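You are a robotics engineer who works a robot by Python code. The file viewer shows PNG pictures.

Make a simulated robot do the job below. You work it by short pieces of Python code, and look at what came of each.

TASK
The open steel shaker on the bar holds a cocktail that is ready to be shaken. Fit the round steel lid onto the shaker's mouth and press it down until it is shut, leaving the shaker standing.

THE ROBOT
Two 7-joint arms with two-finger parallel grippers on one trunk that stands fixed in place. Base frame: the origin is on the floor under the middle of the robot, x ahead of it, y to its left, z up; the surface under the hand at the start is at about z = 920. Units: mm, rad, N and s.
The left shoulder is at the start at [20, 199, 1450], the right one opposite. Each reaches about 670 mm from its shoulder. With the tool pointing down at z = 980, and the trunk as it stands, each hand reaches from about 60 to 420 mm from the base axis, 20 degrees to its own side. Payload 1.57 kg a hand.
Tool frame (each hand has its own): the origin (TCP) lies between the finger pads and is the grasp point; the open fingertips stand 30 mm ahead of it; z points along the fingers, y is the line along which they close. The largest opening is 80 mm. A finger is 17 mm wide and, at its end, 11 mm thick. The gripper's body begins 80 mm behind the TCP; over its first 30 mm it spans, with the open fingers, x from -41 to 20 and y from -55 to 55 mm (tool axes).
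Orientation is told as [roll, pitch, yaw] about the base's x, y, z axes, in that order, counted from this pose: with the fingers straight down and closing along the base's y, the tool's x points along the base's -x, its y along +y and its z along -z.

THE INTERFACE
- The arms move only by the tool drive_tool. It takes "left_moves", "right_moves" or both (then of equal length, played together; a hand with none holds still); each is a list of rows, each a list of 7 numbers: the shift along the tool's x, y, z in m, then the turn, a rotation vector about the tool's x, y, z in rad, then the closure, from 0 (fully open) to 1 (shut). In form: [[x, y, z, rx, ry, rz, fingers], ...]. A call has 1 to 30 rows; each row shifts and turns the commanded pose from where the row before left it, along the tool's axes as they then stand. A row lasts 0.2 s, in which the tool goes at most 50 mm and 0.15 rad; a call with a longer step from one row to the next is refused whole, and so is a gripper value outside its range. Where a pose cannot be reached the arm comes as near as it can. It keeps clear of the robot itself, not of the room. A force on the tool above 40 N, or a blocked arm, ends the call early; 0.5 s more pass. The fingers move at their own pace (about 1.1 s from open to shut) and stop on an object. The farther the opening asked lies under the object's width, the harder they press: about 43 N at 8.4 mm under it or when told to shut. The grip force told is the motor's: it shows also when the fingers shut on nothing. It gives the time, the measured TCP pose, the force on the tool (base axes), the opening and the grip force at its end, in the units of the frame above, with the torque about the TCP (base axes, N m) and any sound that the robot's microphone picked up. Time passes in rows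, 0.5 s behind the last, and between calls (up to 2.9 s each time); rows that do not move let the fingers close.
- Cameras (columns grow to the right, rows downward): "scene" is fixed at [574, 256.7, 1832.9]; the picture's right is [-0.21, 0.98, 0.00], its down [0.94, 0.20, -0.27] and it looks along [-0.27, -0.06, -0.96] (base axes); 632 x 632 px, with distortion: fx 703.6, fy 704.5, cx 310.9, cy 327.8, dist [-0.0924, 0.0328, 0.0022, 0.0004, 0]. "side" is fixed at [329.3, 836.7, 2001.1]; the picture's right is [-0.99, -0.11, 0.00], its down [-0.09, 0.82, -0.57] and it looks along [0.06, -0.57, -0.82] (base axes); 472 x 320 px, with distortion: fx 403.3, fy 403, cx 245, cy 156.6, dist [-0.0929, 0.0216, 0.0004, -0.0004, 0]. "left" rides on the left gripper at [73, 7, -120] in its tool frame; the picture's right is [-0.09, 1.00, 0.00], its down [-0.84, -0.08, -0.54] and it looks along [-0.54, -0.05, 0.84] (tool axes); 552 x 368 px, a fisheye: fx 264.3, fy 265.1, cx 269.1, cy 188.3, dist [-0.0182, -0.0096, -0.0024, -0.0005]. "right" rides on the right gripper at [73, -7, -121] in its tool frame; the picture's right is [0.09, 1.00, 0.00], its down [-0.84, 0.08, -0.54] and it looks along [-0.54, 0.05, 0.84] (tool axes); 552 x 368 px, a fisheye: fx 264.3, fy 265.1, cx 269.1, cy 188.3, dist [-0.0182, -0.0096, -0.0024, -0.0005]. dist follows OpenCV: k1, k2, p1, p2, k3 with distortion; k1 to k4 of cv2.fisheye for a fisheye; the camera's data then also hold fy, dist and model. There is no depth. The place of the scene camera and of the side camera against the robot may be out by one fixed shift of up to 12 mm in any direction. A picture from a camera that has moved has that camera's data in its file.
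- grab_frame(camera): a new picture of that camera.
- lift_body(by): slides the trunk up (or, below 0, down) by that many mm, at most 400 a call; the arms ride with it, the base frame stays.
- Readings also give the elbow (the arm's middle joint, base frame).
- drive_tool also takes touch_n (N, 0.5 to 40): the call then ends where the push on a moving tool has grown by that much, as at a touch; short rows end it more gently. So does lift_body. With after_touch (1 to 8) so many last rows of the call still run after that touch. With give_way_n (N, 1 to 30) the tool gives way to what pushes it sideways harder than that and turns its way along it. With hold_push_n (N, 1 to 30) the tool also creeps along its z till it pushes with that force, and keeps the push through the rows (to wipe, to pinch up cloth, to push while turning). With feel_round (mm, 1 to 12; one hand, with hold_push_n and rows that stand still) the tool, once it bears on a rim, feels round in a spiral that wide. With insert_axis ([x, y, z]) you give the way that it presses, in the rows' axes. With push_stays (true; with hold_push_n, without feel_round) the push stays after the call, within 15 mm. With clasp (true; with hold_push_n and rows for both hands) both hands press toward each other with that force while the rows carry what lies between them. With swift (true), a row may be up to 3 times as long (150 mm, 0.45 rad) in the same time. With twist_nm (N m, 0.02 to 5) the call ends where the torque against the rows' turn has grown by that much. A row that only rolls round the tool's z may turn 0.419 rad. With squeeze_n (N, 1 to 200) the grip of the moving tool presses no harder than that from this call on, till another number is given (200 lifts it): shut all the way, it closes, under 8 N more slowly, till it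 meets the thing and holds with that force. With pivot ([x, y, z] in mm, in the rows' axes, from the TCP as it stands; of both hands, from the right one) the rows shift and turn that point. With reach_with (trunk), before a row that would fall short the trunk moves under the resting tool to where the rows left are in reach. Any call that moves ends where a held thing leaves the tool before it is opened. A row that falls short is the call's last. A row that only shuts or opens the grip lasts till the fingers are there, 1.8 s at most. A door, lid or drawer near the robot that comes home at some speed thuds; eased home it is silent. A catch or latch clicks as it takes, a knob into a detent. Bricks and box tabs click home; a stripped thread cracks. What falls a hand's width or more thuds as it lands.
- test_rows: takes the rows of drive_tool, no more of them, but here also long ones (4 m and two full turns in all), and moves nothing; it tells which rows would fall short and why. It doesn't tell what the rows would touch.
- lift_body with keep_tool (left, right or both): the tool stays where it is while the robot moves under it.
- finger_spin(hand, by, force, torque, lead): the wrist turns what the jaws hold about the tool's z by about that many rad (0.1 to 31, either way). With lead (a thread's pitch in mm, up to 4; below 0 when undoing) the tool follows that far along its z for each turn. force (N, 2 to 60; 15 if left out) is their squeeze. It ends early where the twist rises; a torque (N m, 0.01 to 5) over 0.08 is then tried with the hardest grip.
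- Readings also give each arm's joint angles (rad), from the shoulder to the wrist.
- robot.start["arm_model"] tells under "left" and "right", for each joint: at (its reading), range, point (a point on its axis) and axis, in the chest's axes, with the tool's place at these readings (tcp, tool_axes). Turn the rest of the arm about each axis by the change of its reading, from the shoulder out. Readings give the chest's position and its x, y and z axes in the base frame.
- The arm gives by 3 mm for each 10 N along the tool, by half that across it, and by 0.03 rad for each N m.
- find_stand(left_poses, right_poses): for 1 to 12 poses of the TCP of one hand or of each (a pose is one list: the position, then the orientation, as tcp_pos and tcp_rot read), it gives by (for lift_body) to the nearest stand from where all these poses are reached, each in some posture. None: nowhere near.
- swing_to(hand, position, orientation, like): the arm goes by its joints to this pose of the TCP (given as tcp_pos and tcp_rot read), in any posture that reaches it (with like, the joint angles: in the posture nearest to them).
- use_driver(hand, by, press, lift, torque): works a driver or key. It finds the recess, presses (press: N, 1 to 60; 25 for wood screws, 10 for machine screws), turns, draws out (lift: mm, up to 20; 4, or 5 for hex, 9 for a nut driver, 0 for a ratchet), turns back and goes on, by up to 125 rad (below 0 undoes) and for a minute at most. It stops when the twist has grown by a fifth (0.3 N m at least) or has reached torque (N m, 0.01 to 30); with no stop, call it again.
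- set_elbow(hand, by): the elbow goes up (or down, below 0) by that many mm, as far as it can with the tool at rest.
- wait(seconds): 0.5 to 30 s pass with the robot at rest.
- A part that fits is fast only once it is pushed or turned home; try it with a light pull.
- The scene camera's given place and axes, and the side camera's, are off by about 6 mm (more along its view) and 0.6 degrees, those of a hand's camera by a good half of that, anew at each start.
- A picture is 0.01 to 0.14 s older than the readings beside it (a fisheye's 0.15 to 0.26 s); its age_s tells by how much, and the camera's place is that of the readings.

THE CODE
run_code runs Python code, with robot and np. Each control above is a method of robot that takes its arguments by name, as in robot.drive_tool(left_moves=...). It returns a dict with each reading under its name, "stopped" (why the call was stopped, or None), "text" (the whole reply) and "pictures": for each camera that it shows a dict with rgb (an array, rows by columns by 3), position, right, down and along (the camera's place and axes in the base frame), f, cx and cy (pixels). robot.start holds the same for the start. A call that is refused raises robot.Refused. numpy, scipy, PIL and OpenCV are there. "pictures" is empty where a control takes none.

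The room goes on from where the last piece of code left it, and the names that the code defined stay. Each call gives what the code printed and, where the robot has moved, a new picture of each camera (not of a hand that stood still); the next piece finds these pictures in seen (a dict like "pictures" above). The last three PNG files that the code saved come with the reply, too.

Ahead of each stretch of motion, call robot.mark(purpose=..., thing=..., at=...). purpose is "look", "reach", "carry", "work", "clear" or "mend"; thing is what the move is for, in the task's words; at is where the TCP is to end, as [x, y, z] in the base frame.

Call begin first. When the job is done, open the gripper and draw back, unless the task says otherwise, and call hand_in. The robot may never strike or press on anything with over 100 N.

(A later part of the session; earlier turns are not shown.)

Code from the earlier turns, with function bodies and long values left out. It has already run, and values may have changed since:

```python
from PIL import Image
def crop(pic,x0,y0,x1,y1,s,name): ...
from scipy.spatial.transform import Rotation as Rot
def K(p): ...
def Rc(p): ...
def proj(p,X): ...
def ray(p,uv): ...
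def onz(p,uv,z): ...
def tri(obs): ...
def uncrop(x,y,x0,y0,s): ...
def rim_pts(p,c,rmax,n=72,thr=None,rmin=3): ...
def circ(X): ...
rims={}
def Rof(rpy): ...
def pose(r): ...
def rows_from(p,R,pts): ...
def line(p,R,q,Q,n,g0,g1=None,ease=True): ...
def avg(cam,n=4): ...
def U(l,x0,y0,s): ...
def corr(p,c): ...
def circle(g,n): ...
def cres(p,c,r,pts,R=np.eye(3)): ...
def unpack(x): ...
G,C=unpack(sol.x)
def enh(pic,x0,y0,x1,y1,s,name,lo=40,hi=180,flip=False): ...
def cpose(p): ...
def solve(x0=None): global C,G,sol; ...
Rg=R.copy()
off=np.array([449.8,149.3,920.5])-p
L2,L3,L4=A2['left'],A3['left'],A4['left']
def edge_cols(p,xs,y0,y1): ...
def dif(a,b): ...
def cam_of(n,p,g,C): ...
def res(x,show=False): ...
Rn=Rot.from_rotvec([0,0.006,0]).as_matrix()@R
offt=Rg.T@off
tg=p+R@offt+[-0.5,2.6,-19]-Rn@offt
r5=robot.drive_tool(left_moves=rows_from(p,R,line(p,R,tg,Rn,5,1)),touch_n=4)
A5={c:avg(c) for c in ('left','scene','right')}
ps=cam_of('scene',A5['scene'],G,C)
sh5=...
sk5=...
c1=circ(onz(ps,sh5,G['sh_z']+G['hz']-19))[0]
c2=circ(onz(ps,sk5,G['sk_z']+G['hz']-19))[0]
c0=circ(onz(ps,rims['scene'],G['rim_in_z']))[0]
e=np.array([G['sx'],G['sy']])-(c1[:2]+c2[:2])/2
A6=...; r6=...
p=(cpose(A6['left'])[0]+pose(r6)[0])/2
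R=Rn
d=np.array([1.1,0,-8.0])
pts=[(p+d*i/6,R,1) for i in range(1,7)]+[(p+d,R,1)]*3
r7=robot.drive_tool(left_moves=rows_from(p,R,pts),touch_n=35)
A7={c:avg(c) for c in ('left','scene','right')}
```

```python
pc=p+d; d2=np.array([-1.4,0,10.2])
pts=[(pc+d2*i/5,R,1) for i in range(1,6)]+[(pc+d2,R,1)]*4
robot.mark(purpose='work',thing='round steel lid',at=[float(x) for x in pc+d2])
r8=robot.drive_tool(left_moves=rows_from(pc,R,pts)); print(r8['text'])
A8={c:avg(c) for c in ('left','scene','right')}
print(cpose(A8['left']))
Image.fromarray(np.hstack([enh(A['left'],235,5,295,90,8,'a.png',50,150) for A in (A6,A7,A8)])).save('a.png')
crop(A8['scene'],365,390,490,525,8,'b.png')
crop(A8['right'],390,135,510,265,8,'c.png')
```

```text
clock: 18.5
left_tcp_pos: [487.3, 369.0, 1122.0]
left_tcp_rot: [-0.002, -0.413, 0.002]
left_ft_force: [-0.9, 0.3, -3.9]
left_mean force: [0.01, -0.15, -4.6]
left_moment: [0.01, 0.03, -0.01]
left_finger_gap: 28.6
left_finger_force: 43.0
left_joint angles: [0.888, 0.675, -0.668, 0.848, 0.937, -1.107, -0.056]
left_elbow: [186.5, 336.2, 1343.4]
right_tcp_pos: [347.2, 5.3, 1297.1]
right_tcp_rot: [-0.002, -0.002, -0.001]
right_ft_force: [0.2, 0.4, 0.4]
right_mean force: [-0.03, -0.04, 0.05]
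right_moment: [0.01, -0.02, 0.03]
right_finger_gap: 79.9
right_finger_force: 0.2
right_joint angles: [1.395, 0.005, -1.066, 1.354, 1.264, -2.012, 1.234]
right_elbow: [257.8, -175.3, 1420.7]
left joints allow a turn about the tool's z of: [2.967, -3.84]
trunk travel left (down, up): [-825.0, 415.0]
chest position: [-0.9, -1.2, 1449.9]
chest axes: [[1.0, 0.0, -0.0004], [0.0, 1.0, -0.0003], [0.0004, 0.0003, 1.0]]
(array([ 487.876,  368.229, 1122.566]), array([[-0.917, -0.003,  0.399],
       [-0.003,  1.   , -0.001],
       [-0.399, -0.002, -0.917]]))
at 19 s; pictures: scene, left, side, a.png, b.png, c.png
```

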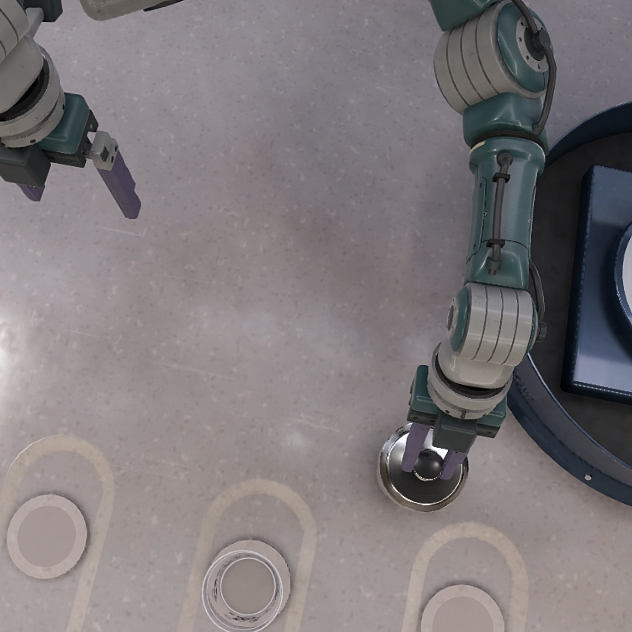

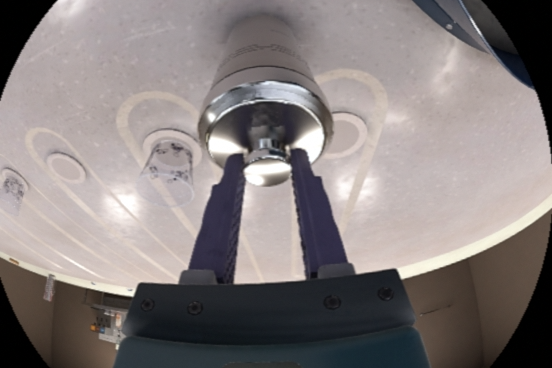

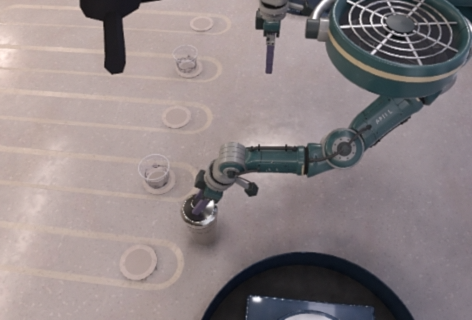

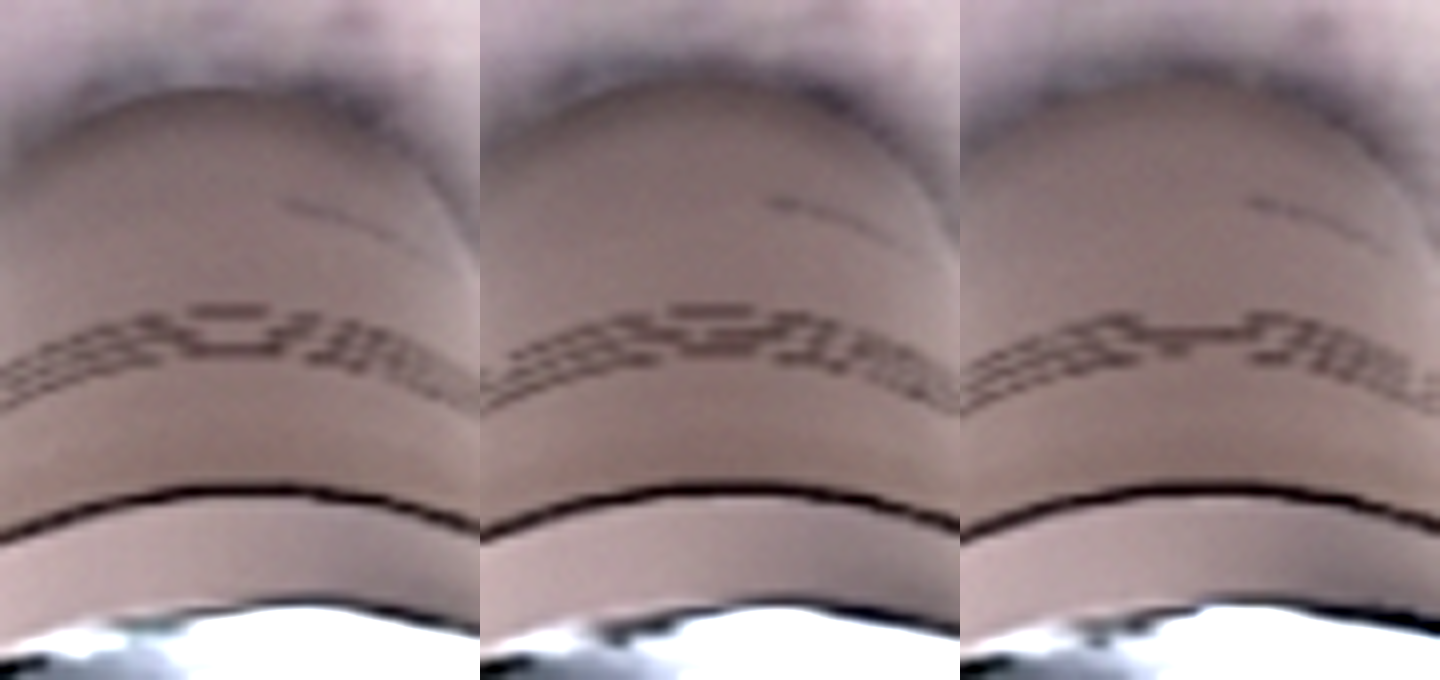

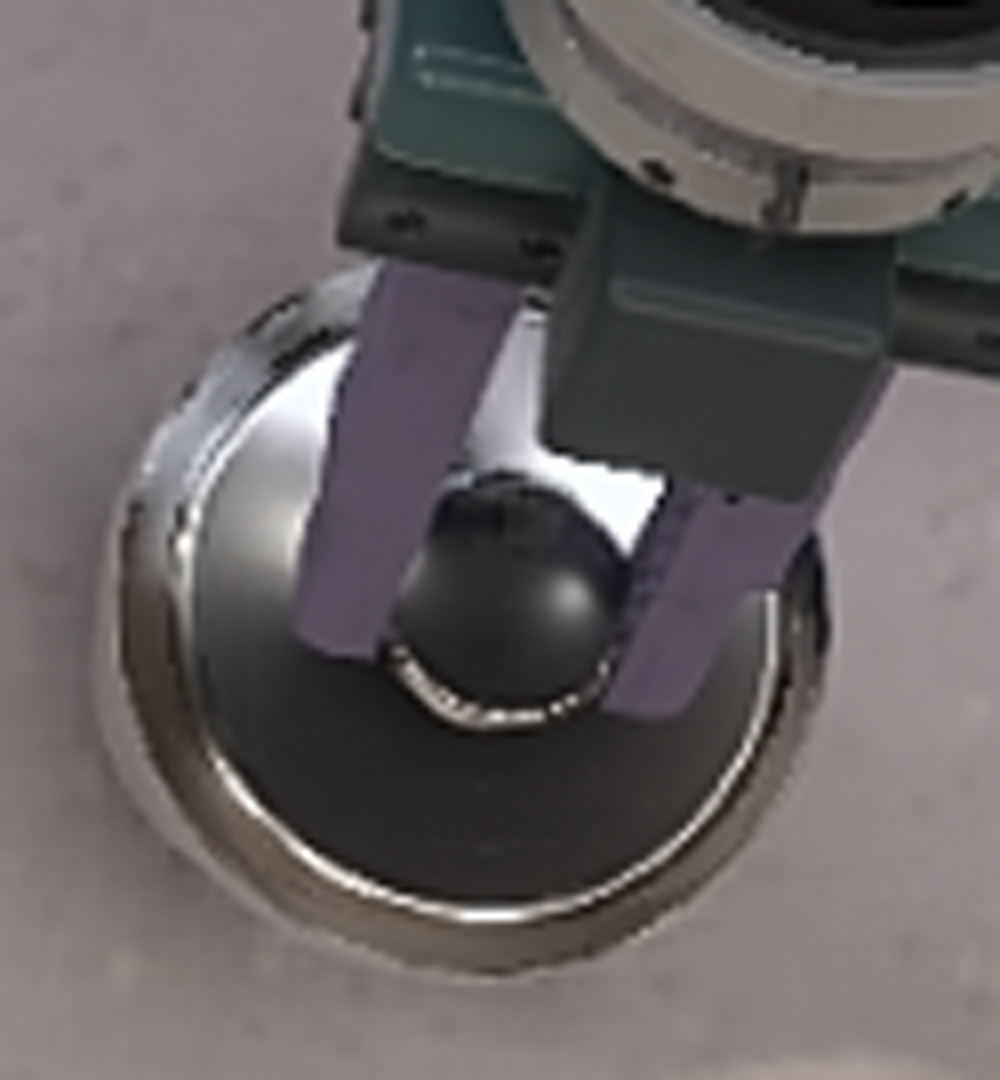

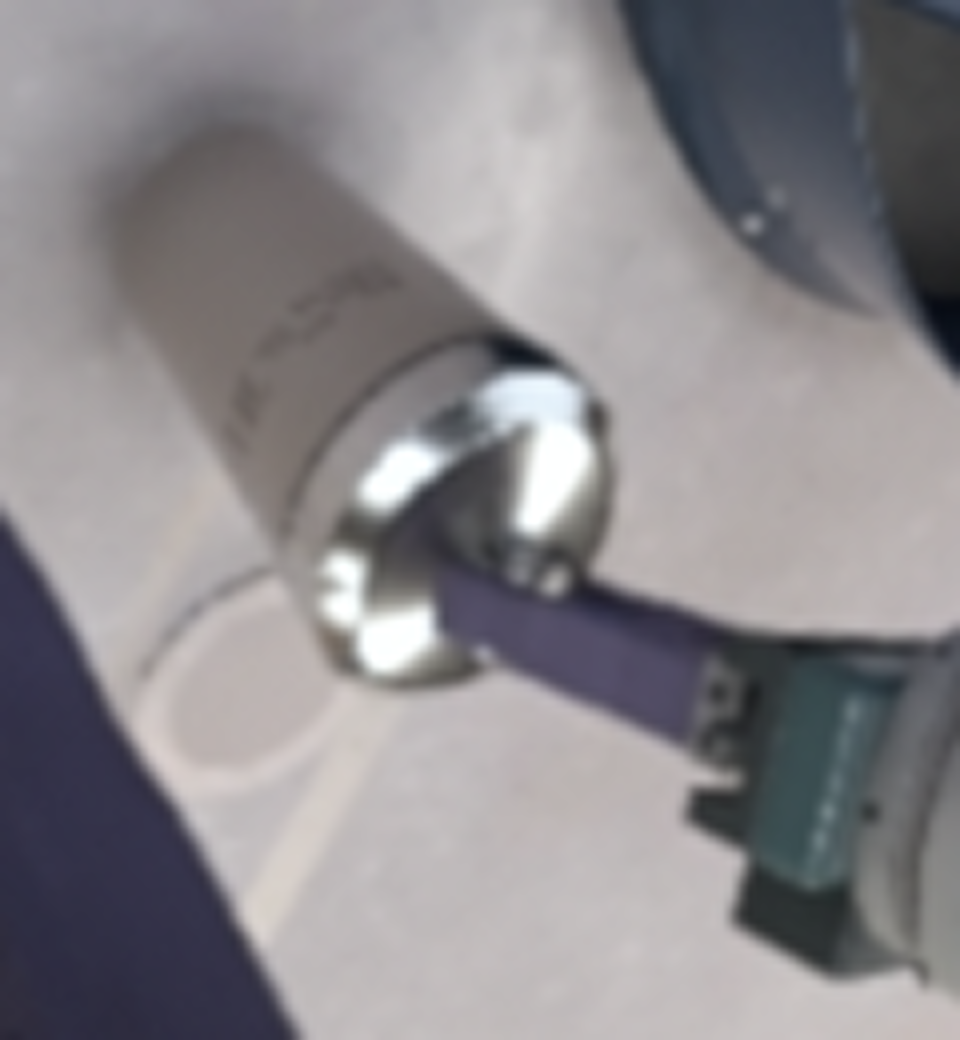

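```python
p=(cpose(A8['left'])[0]+pose(r8)[0])/2
d3=np.array([0,0,-3.2])
robot.mark(purpose='work',thing='steel shaker',at=[float(x) for x in p+d3])
r9=robot.drive_tool(left_moves=rows_from(p,R,[(p+d3*i/3,R,1) for i in range(1,4)]+[(p+d3,R,1)]*2)); print(r9['text'])
if r9['left_mean force'][2]>-3.0:
    p=pose(r9)[0]; back=p-130*R[:,2]
    robot.mark(purpose='clear',thing='round steel lid',at=[float(x) for x in back])
    r10=robot.drive_tool(left_moves=rows_from(p,R,[(p,R,0.35)]+line(p,R,back,R,8,0.35,0))); print(r10['text'])
    A9={c:avg(c) for c in ('left','scene','right','side')}
    crop(A9['left'],195,30,340,180,7,'a.png')
    crop(A9['scene'],365,390,490,525,8,'b.png')
    Image.fromarray(np.hstack([crop(A9['right'],390,135,510,255,7,'c.png'),crop(A9['side'],165,180,235,250,12,'c.png')])).save('c.png')
```

```text
clock: 19.6
left_tcp_pos: [488.8, 366.2, 1118.2]
left_tcp_rot: [-0.002, -0.415, 0.002]
left_ft_force: [0.1, -0.4, -1.2]
left_mean force: [-0.96, -0.09, -1.42]
left_moment: [0.0, 0.04, 0.01]
left_finger_gap: 28.6
left_finger_force: 43.1
left_joint angles: [0.89, 0.667, -0.668, 0.827, 0.937, -1.096, -0.066]
left_elbow: [189.7, 332.7, 1340.9]
right_tcp_pos: [347.3, 5.4, 1297.0]
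right_tcp_rot: [0.0, -0.002, -0.001]
right_ft_force: [0.4, -0.3, -0.2]
right_mean force: [-0.02, -0.09, 0.14]
right_moment: [0.01, 0.02, -0.02]
right_finger_gap: 79.9
right_finger_force: 0.1
right_joint angles: [1.395, 0.005, -1.066, 1.354, 1.264, -2.011, 1.234]
right_elbow: [257.8, -175.3, 1420.7]
left joints allow a turn about the tool's z of: [2.967, -3.84]
trunk travel left (down, up): [-825.0, 415.0]
chest position: [-0.8, -1.1, 1450.0]
chest axes: [[1.0, 0.0, -0.0002], [0.0, 1.0, -0.0001], [0.0002, 0.0001, 1.0]]
clock: 22.3
left_tcp_pos: [436.6, 369.0, 1239.8]
left_tcp_rot: [0.001, -0.414, 0.001]
left_ft_force: [0.1, 0.9, 0.2]
left_moment: [-0.02, 0.03, 0.03]
left_finger_gap: 79.6
left_finger_force: 0.1
left_joint angles: [0.834, 1.004, -0.543, 1.496, 1.059, -1.484, 0.216]
left_elbow: [142.3, 390.3, 1371.7]
right_tcp_pos: [347.4, 5.5, 1297.0]
right_tcp_rot: [0.0, -0.002, -0.001]
right_ft_force: [-0.2, -1.0, -0.3]
right_moment: [0.04, -0.04, 0.0]
right_finger_gap: 79.9
right_finger_force: 0.0
right_joint angles: [1.395, 0.005, -1.066, 1.354, 1.264, -2.011, 1.234]
right_elbow: [257.8, -175.3, 1420.7]
left joints allow a turn about the tool's z of: [3.316, -4.189]
trunk travel left (down, up): [-825.0, 415.0]
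chest position: [-0.7, -1.1, 1449.9]
chest axes: [[1.0, 0.0, -0.0001], [0.0, 1.0, 0.0001], [0.0001, -0.0001, 1.0]]
at 22 s; pictures: scene, left, side, a.png, b.png, c.png
```

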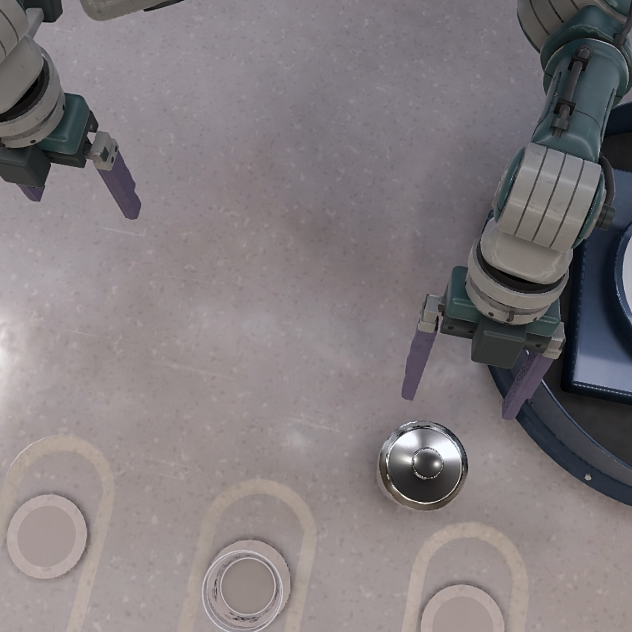

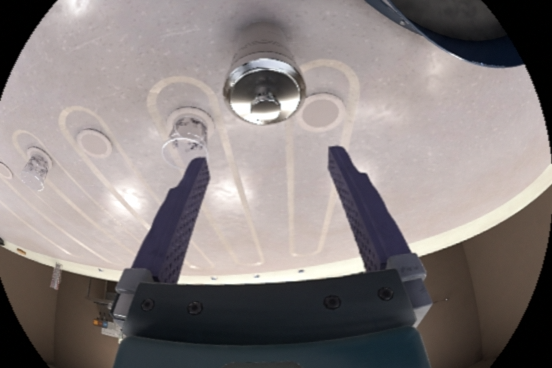

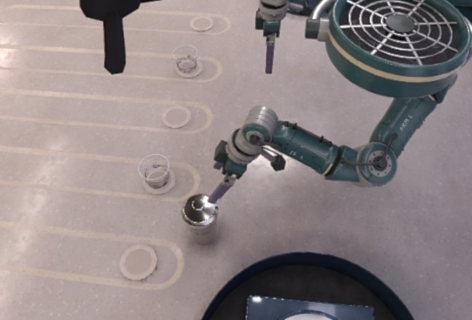

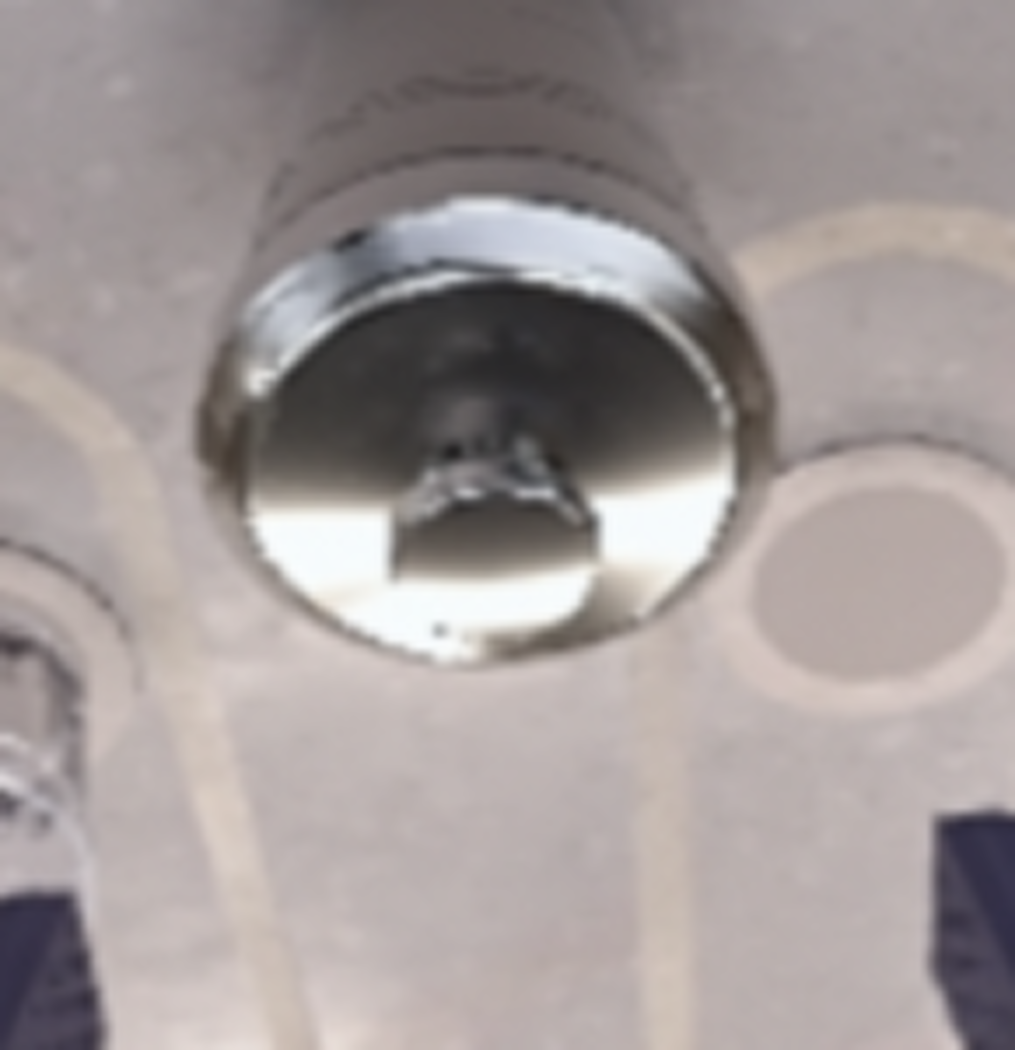

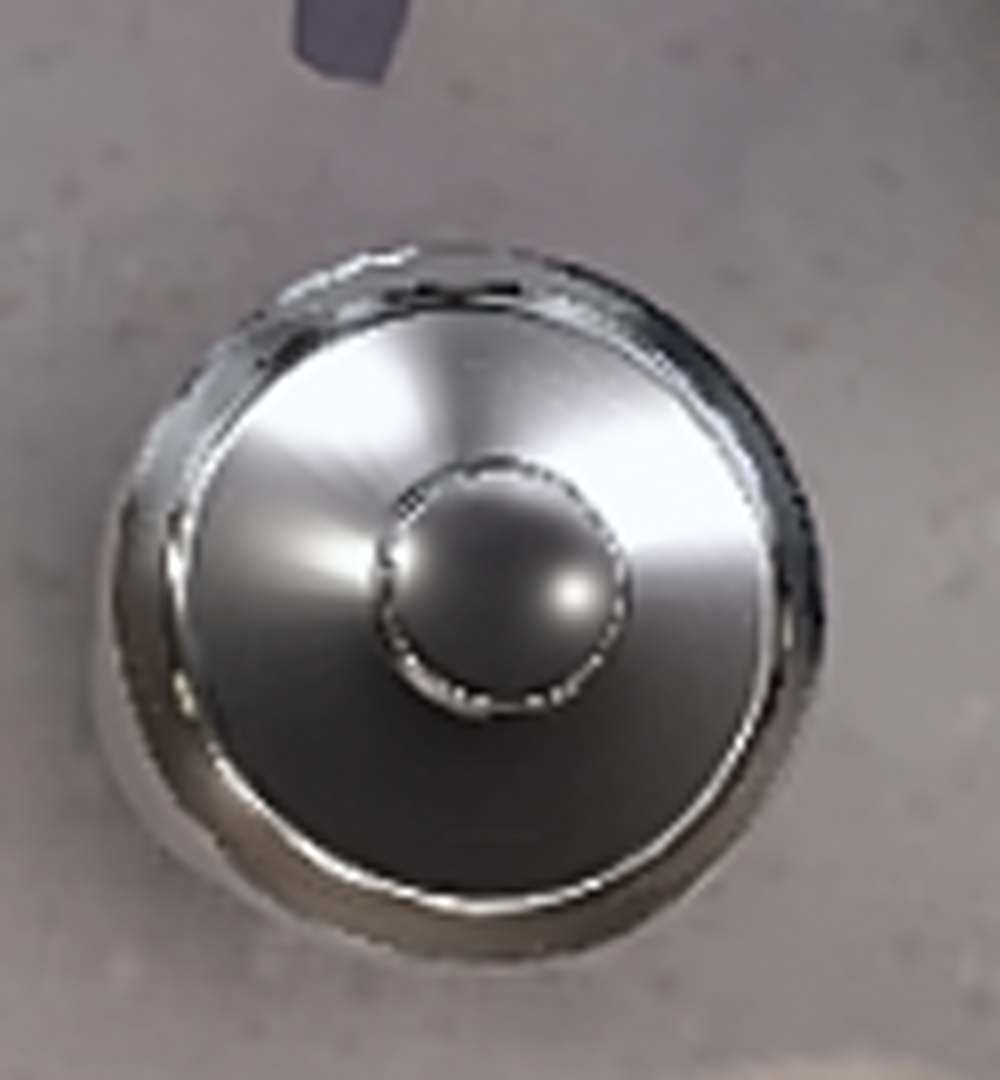

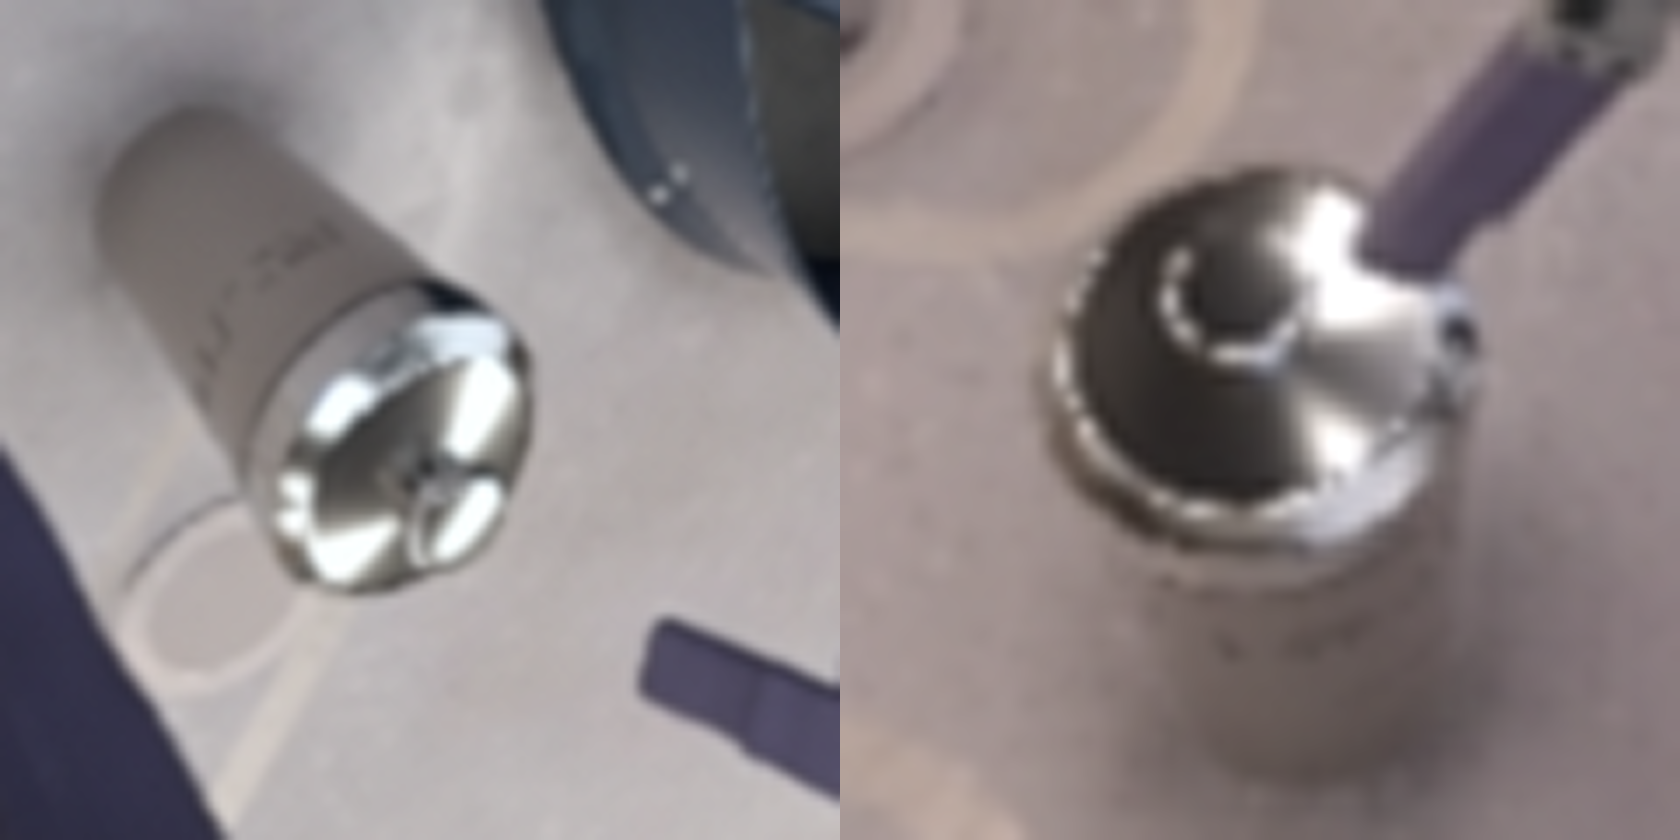

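Request:
hand_in()

```text
Handed in.
```

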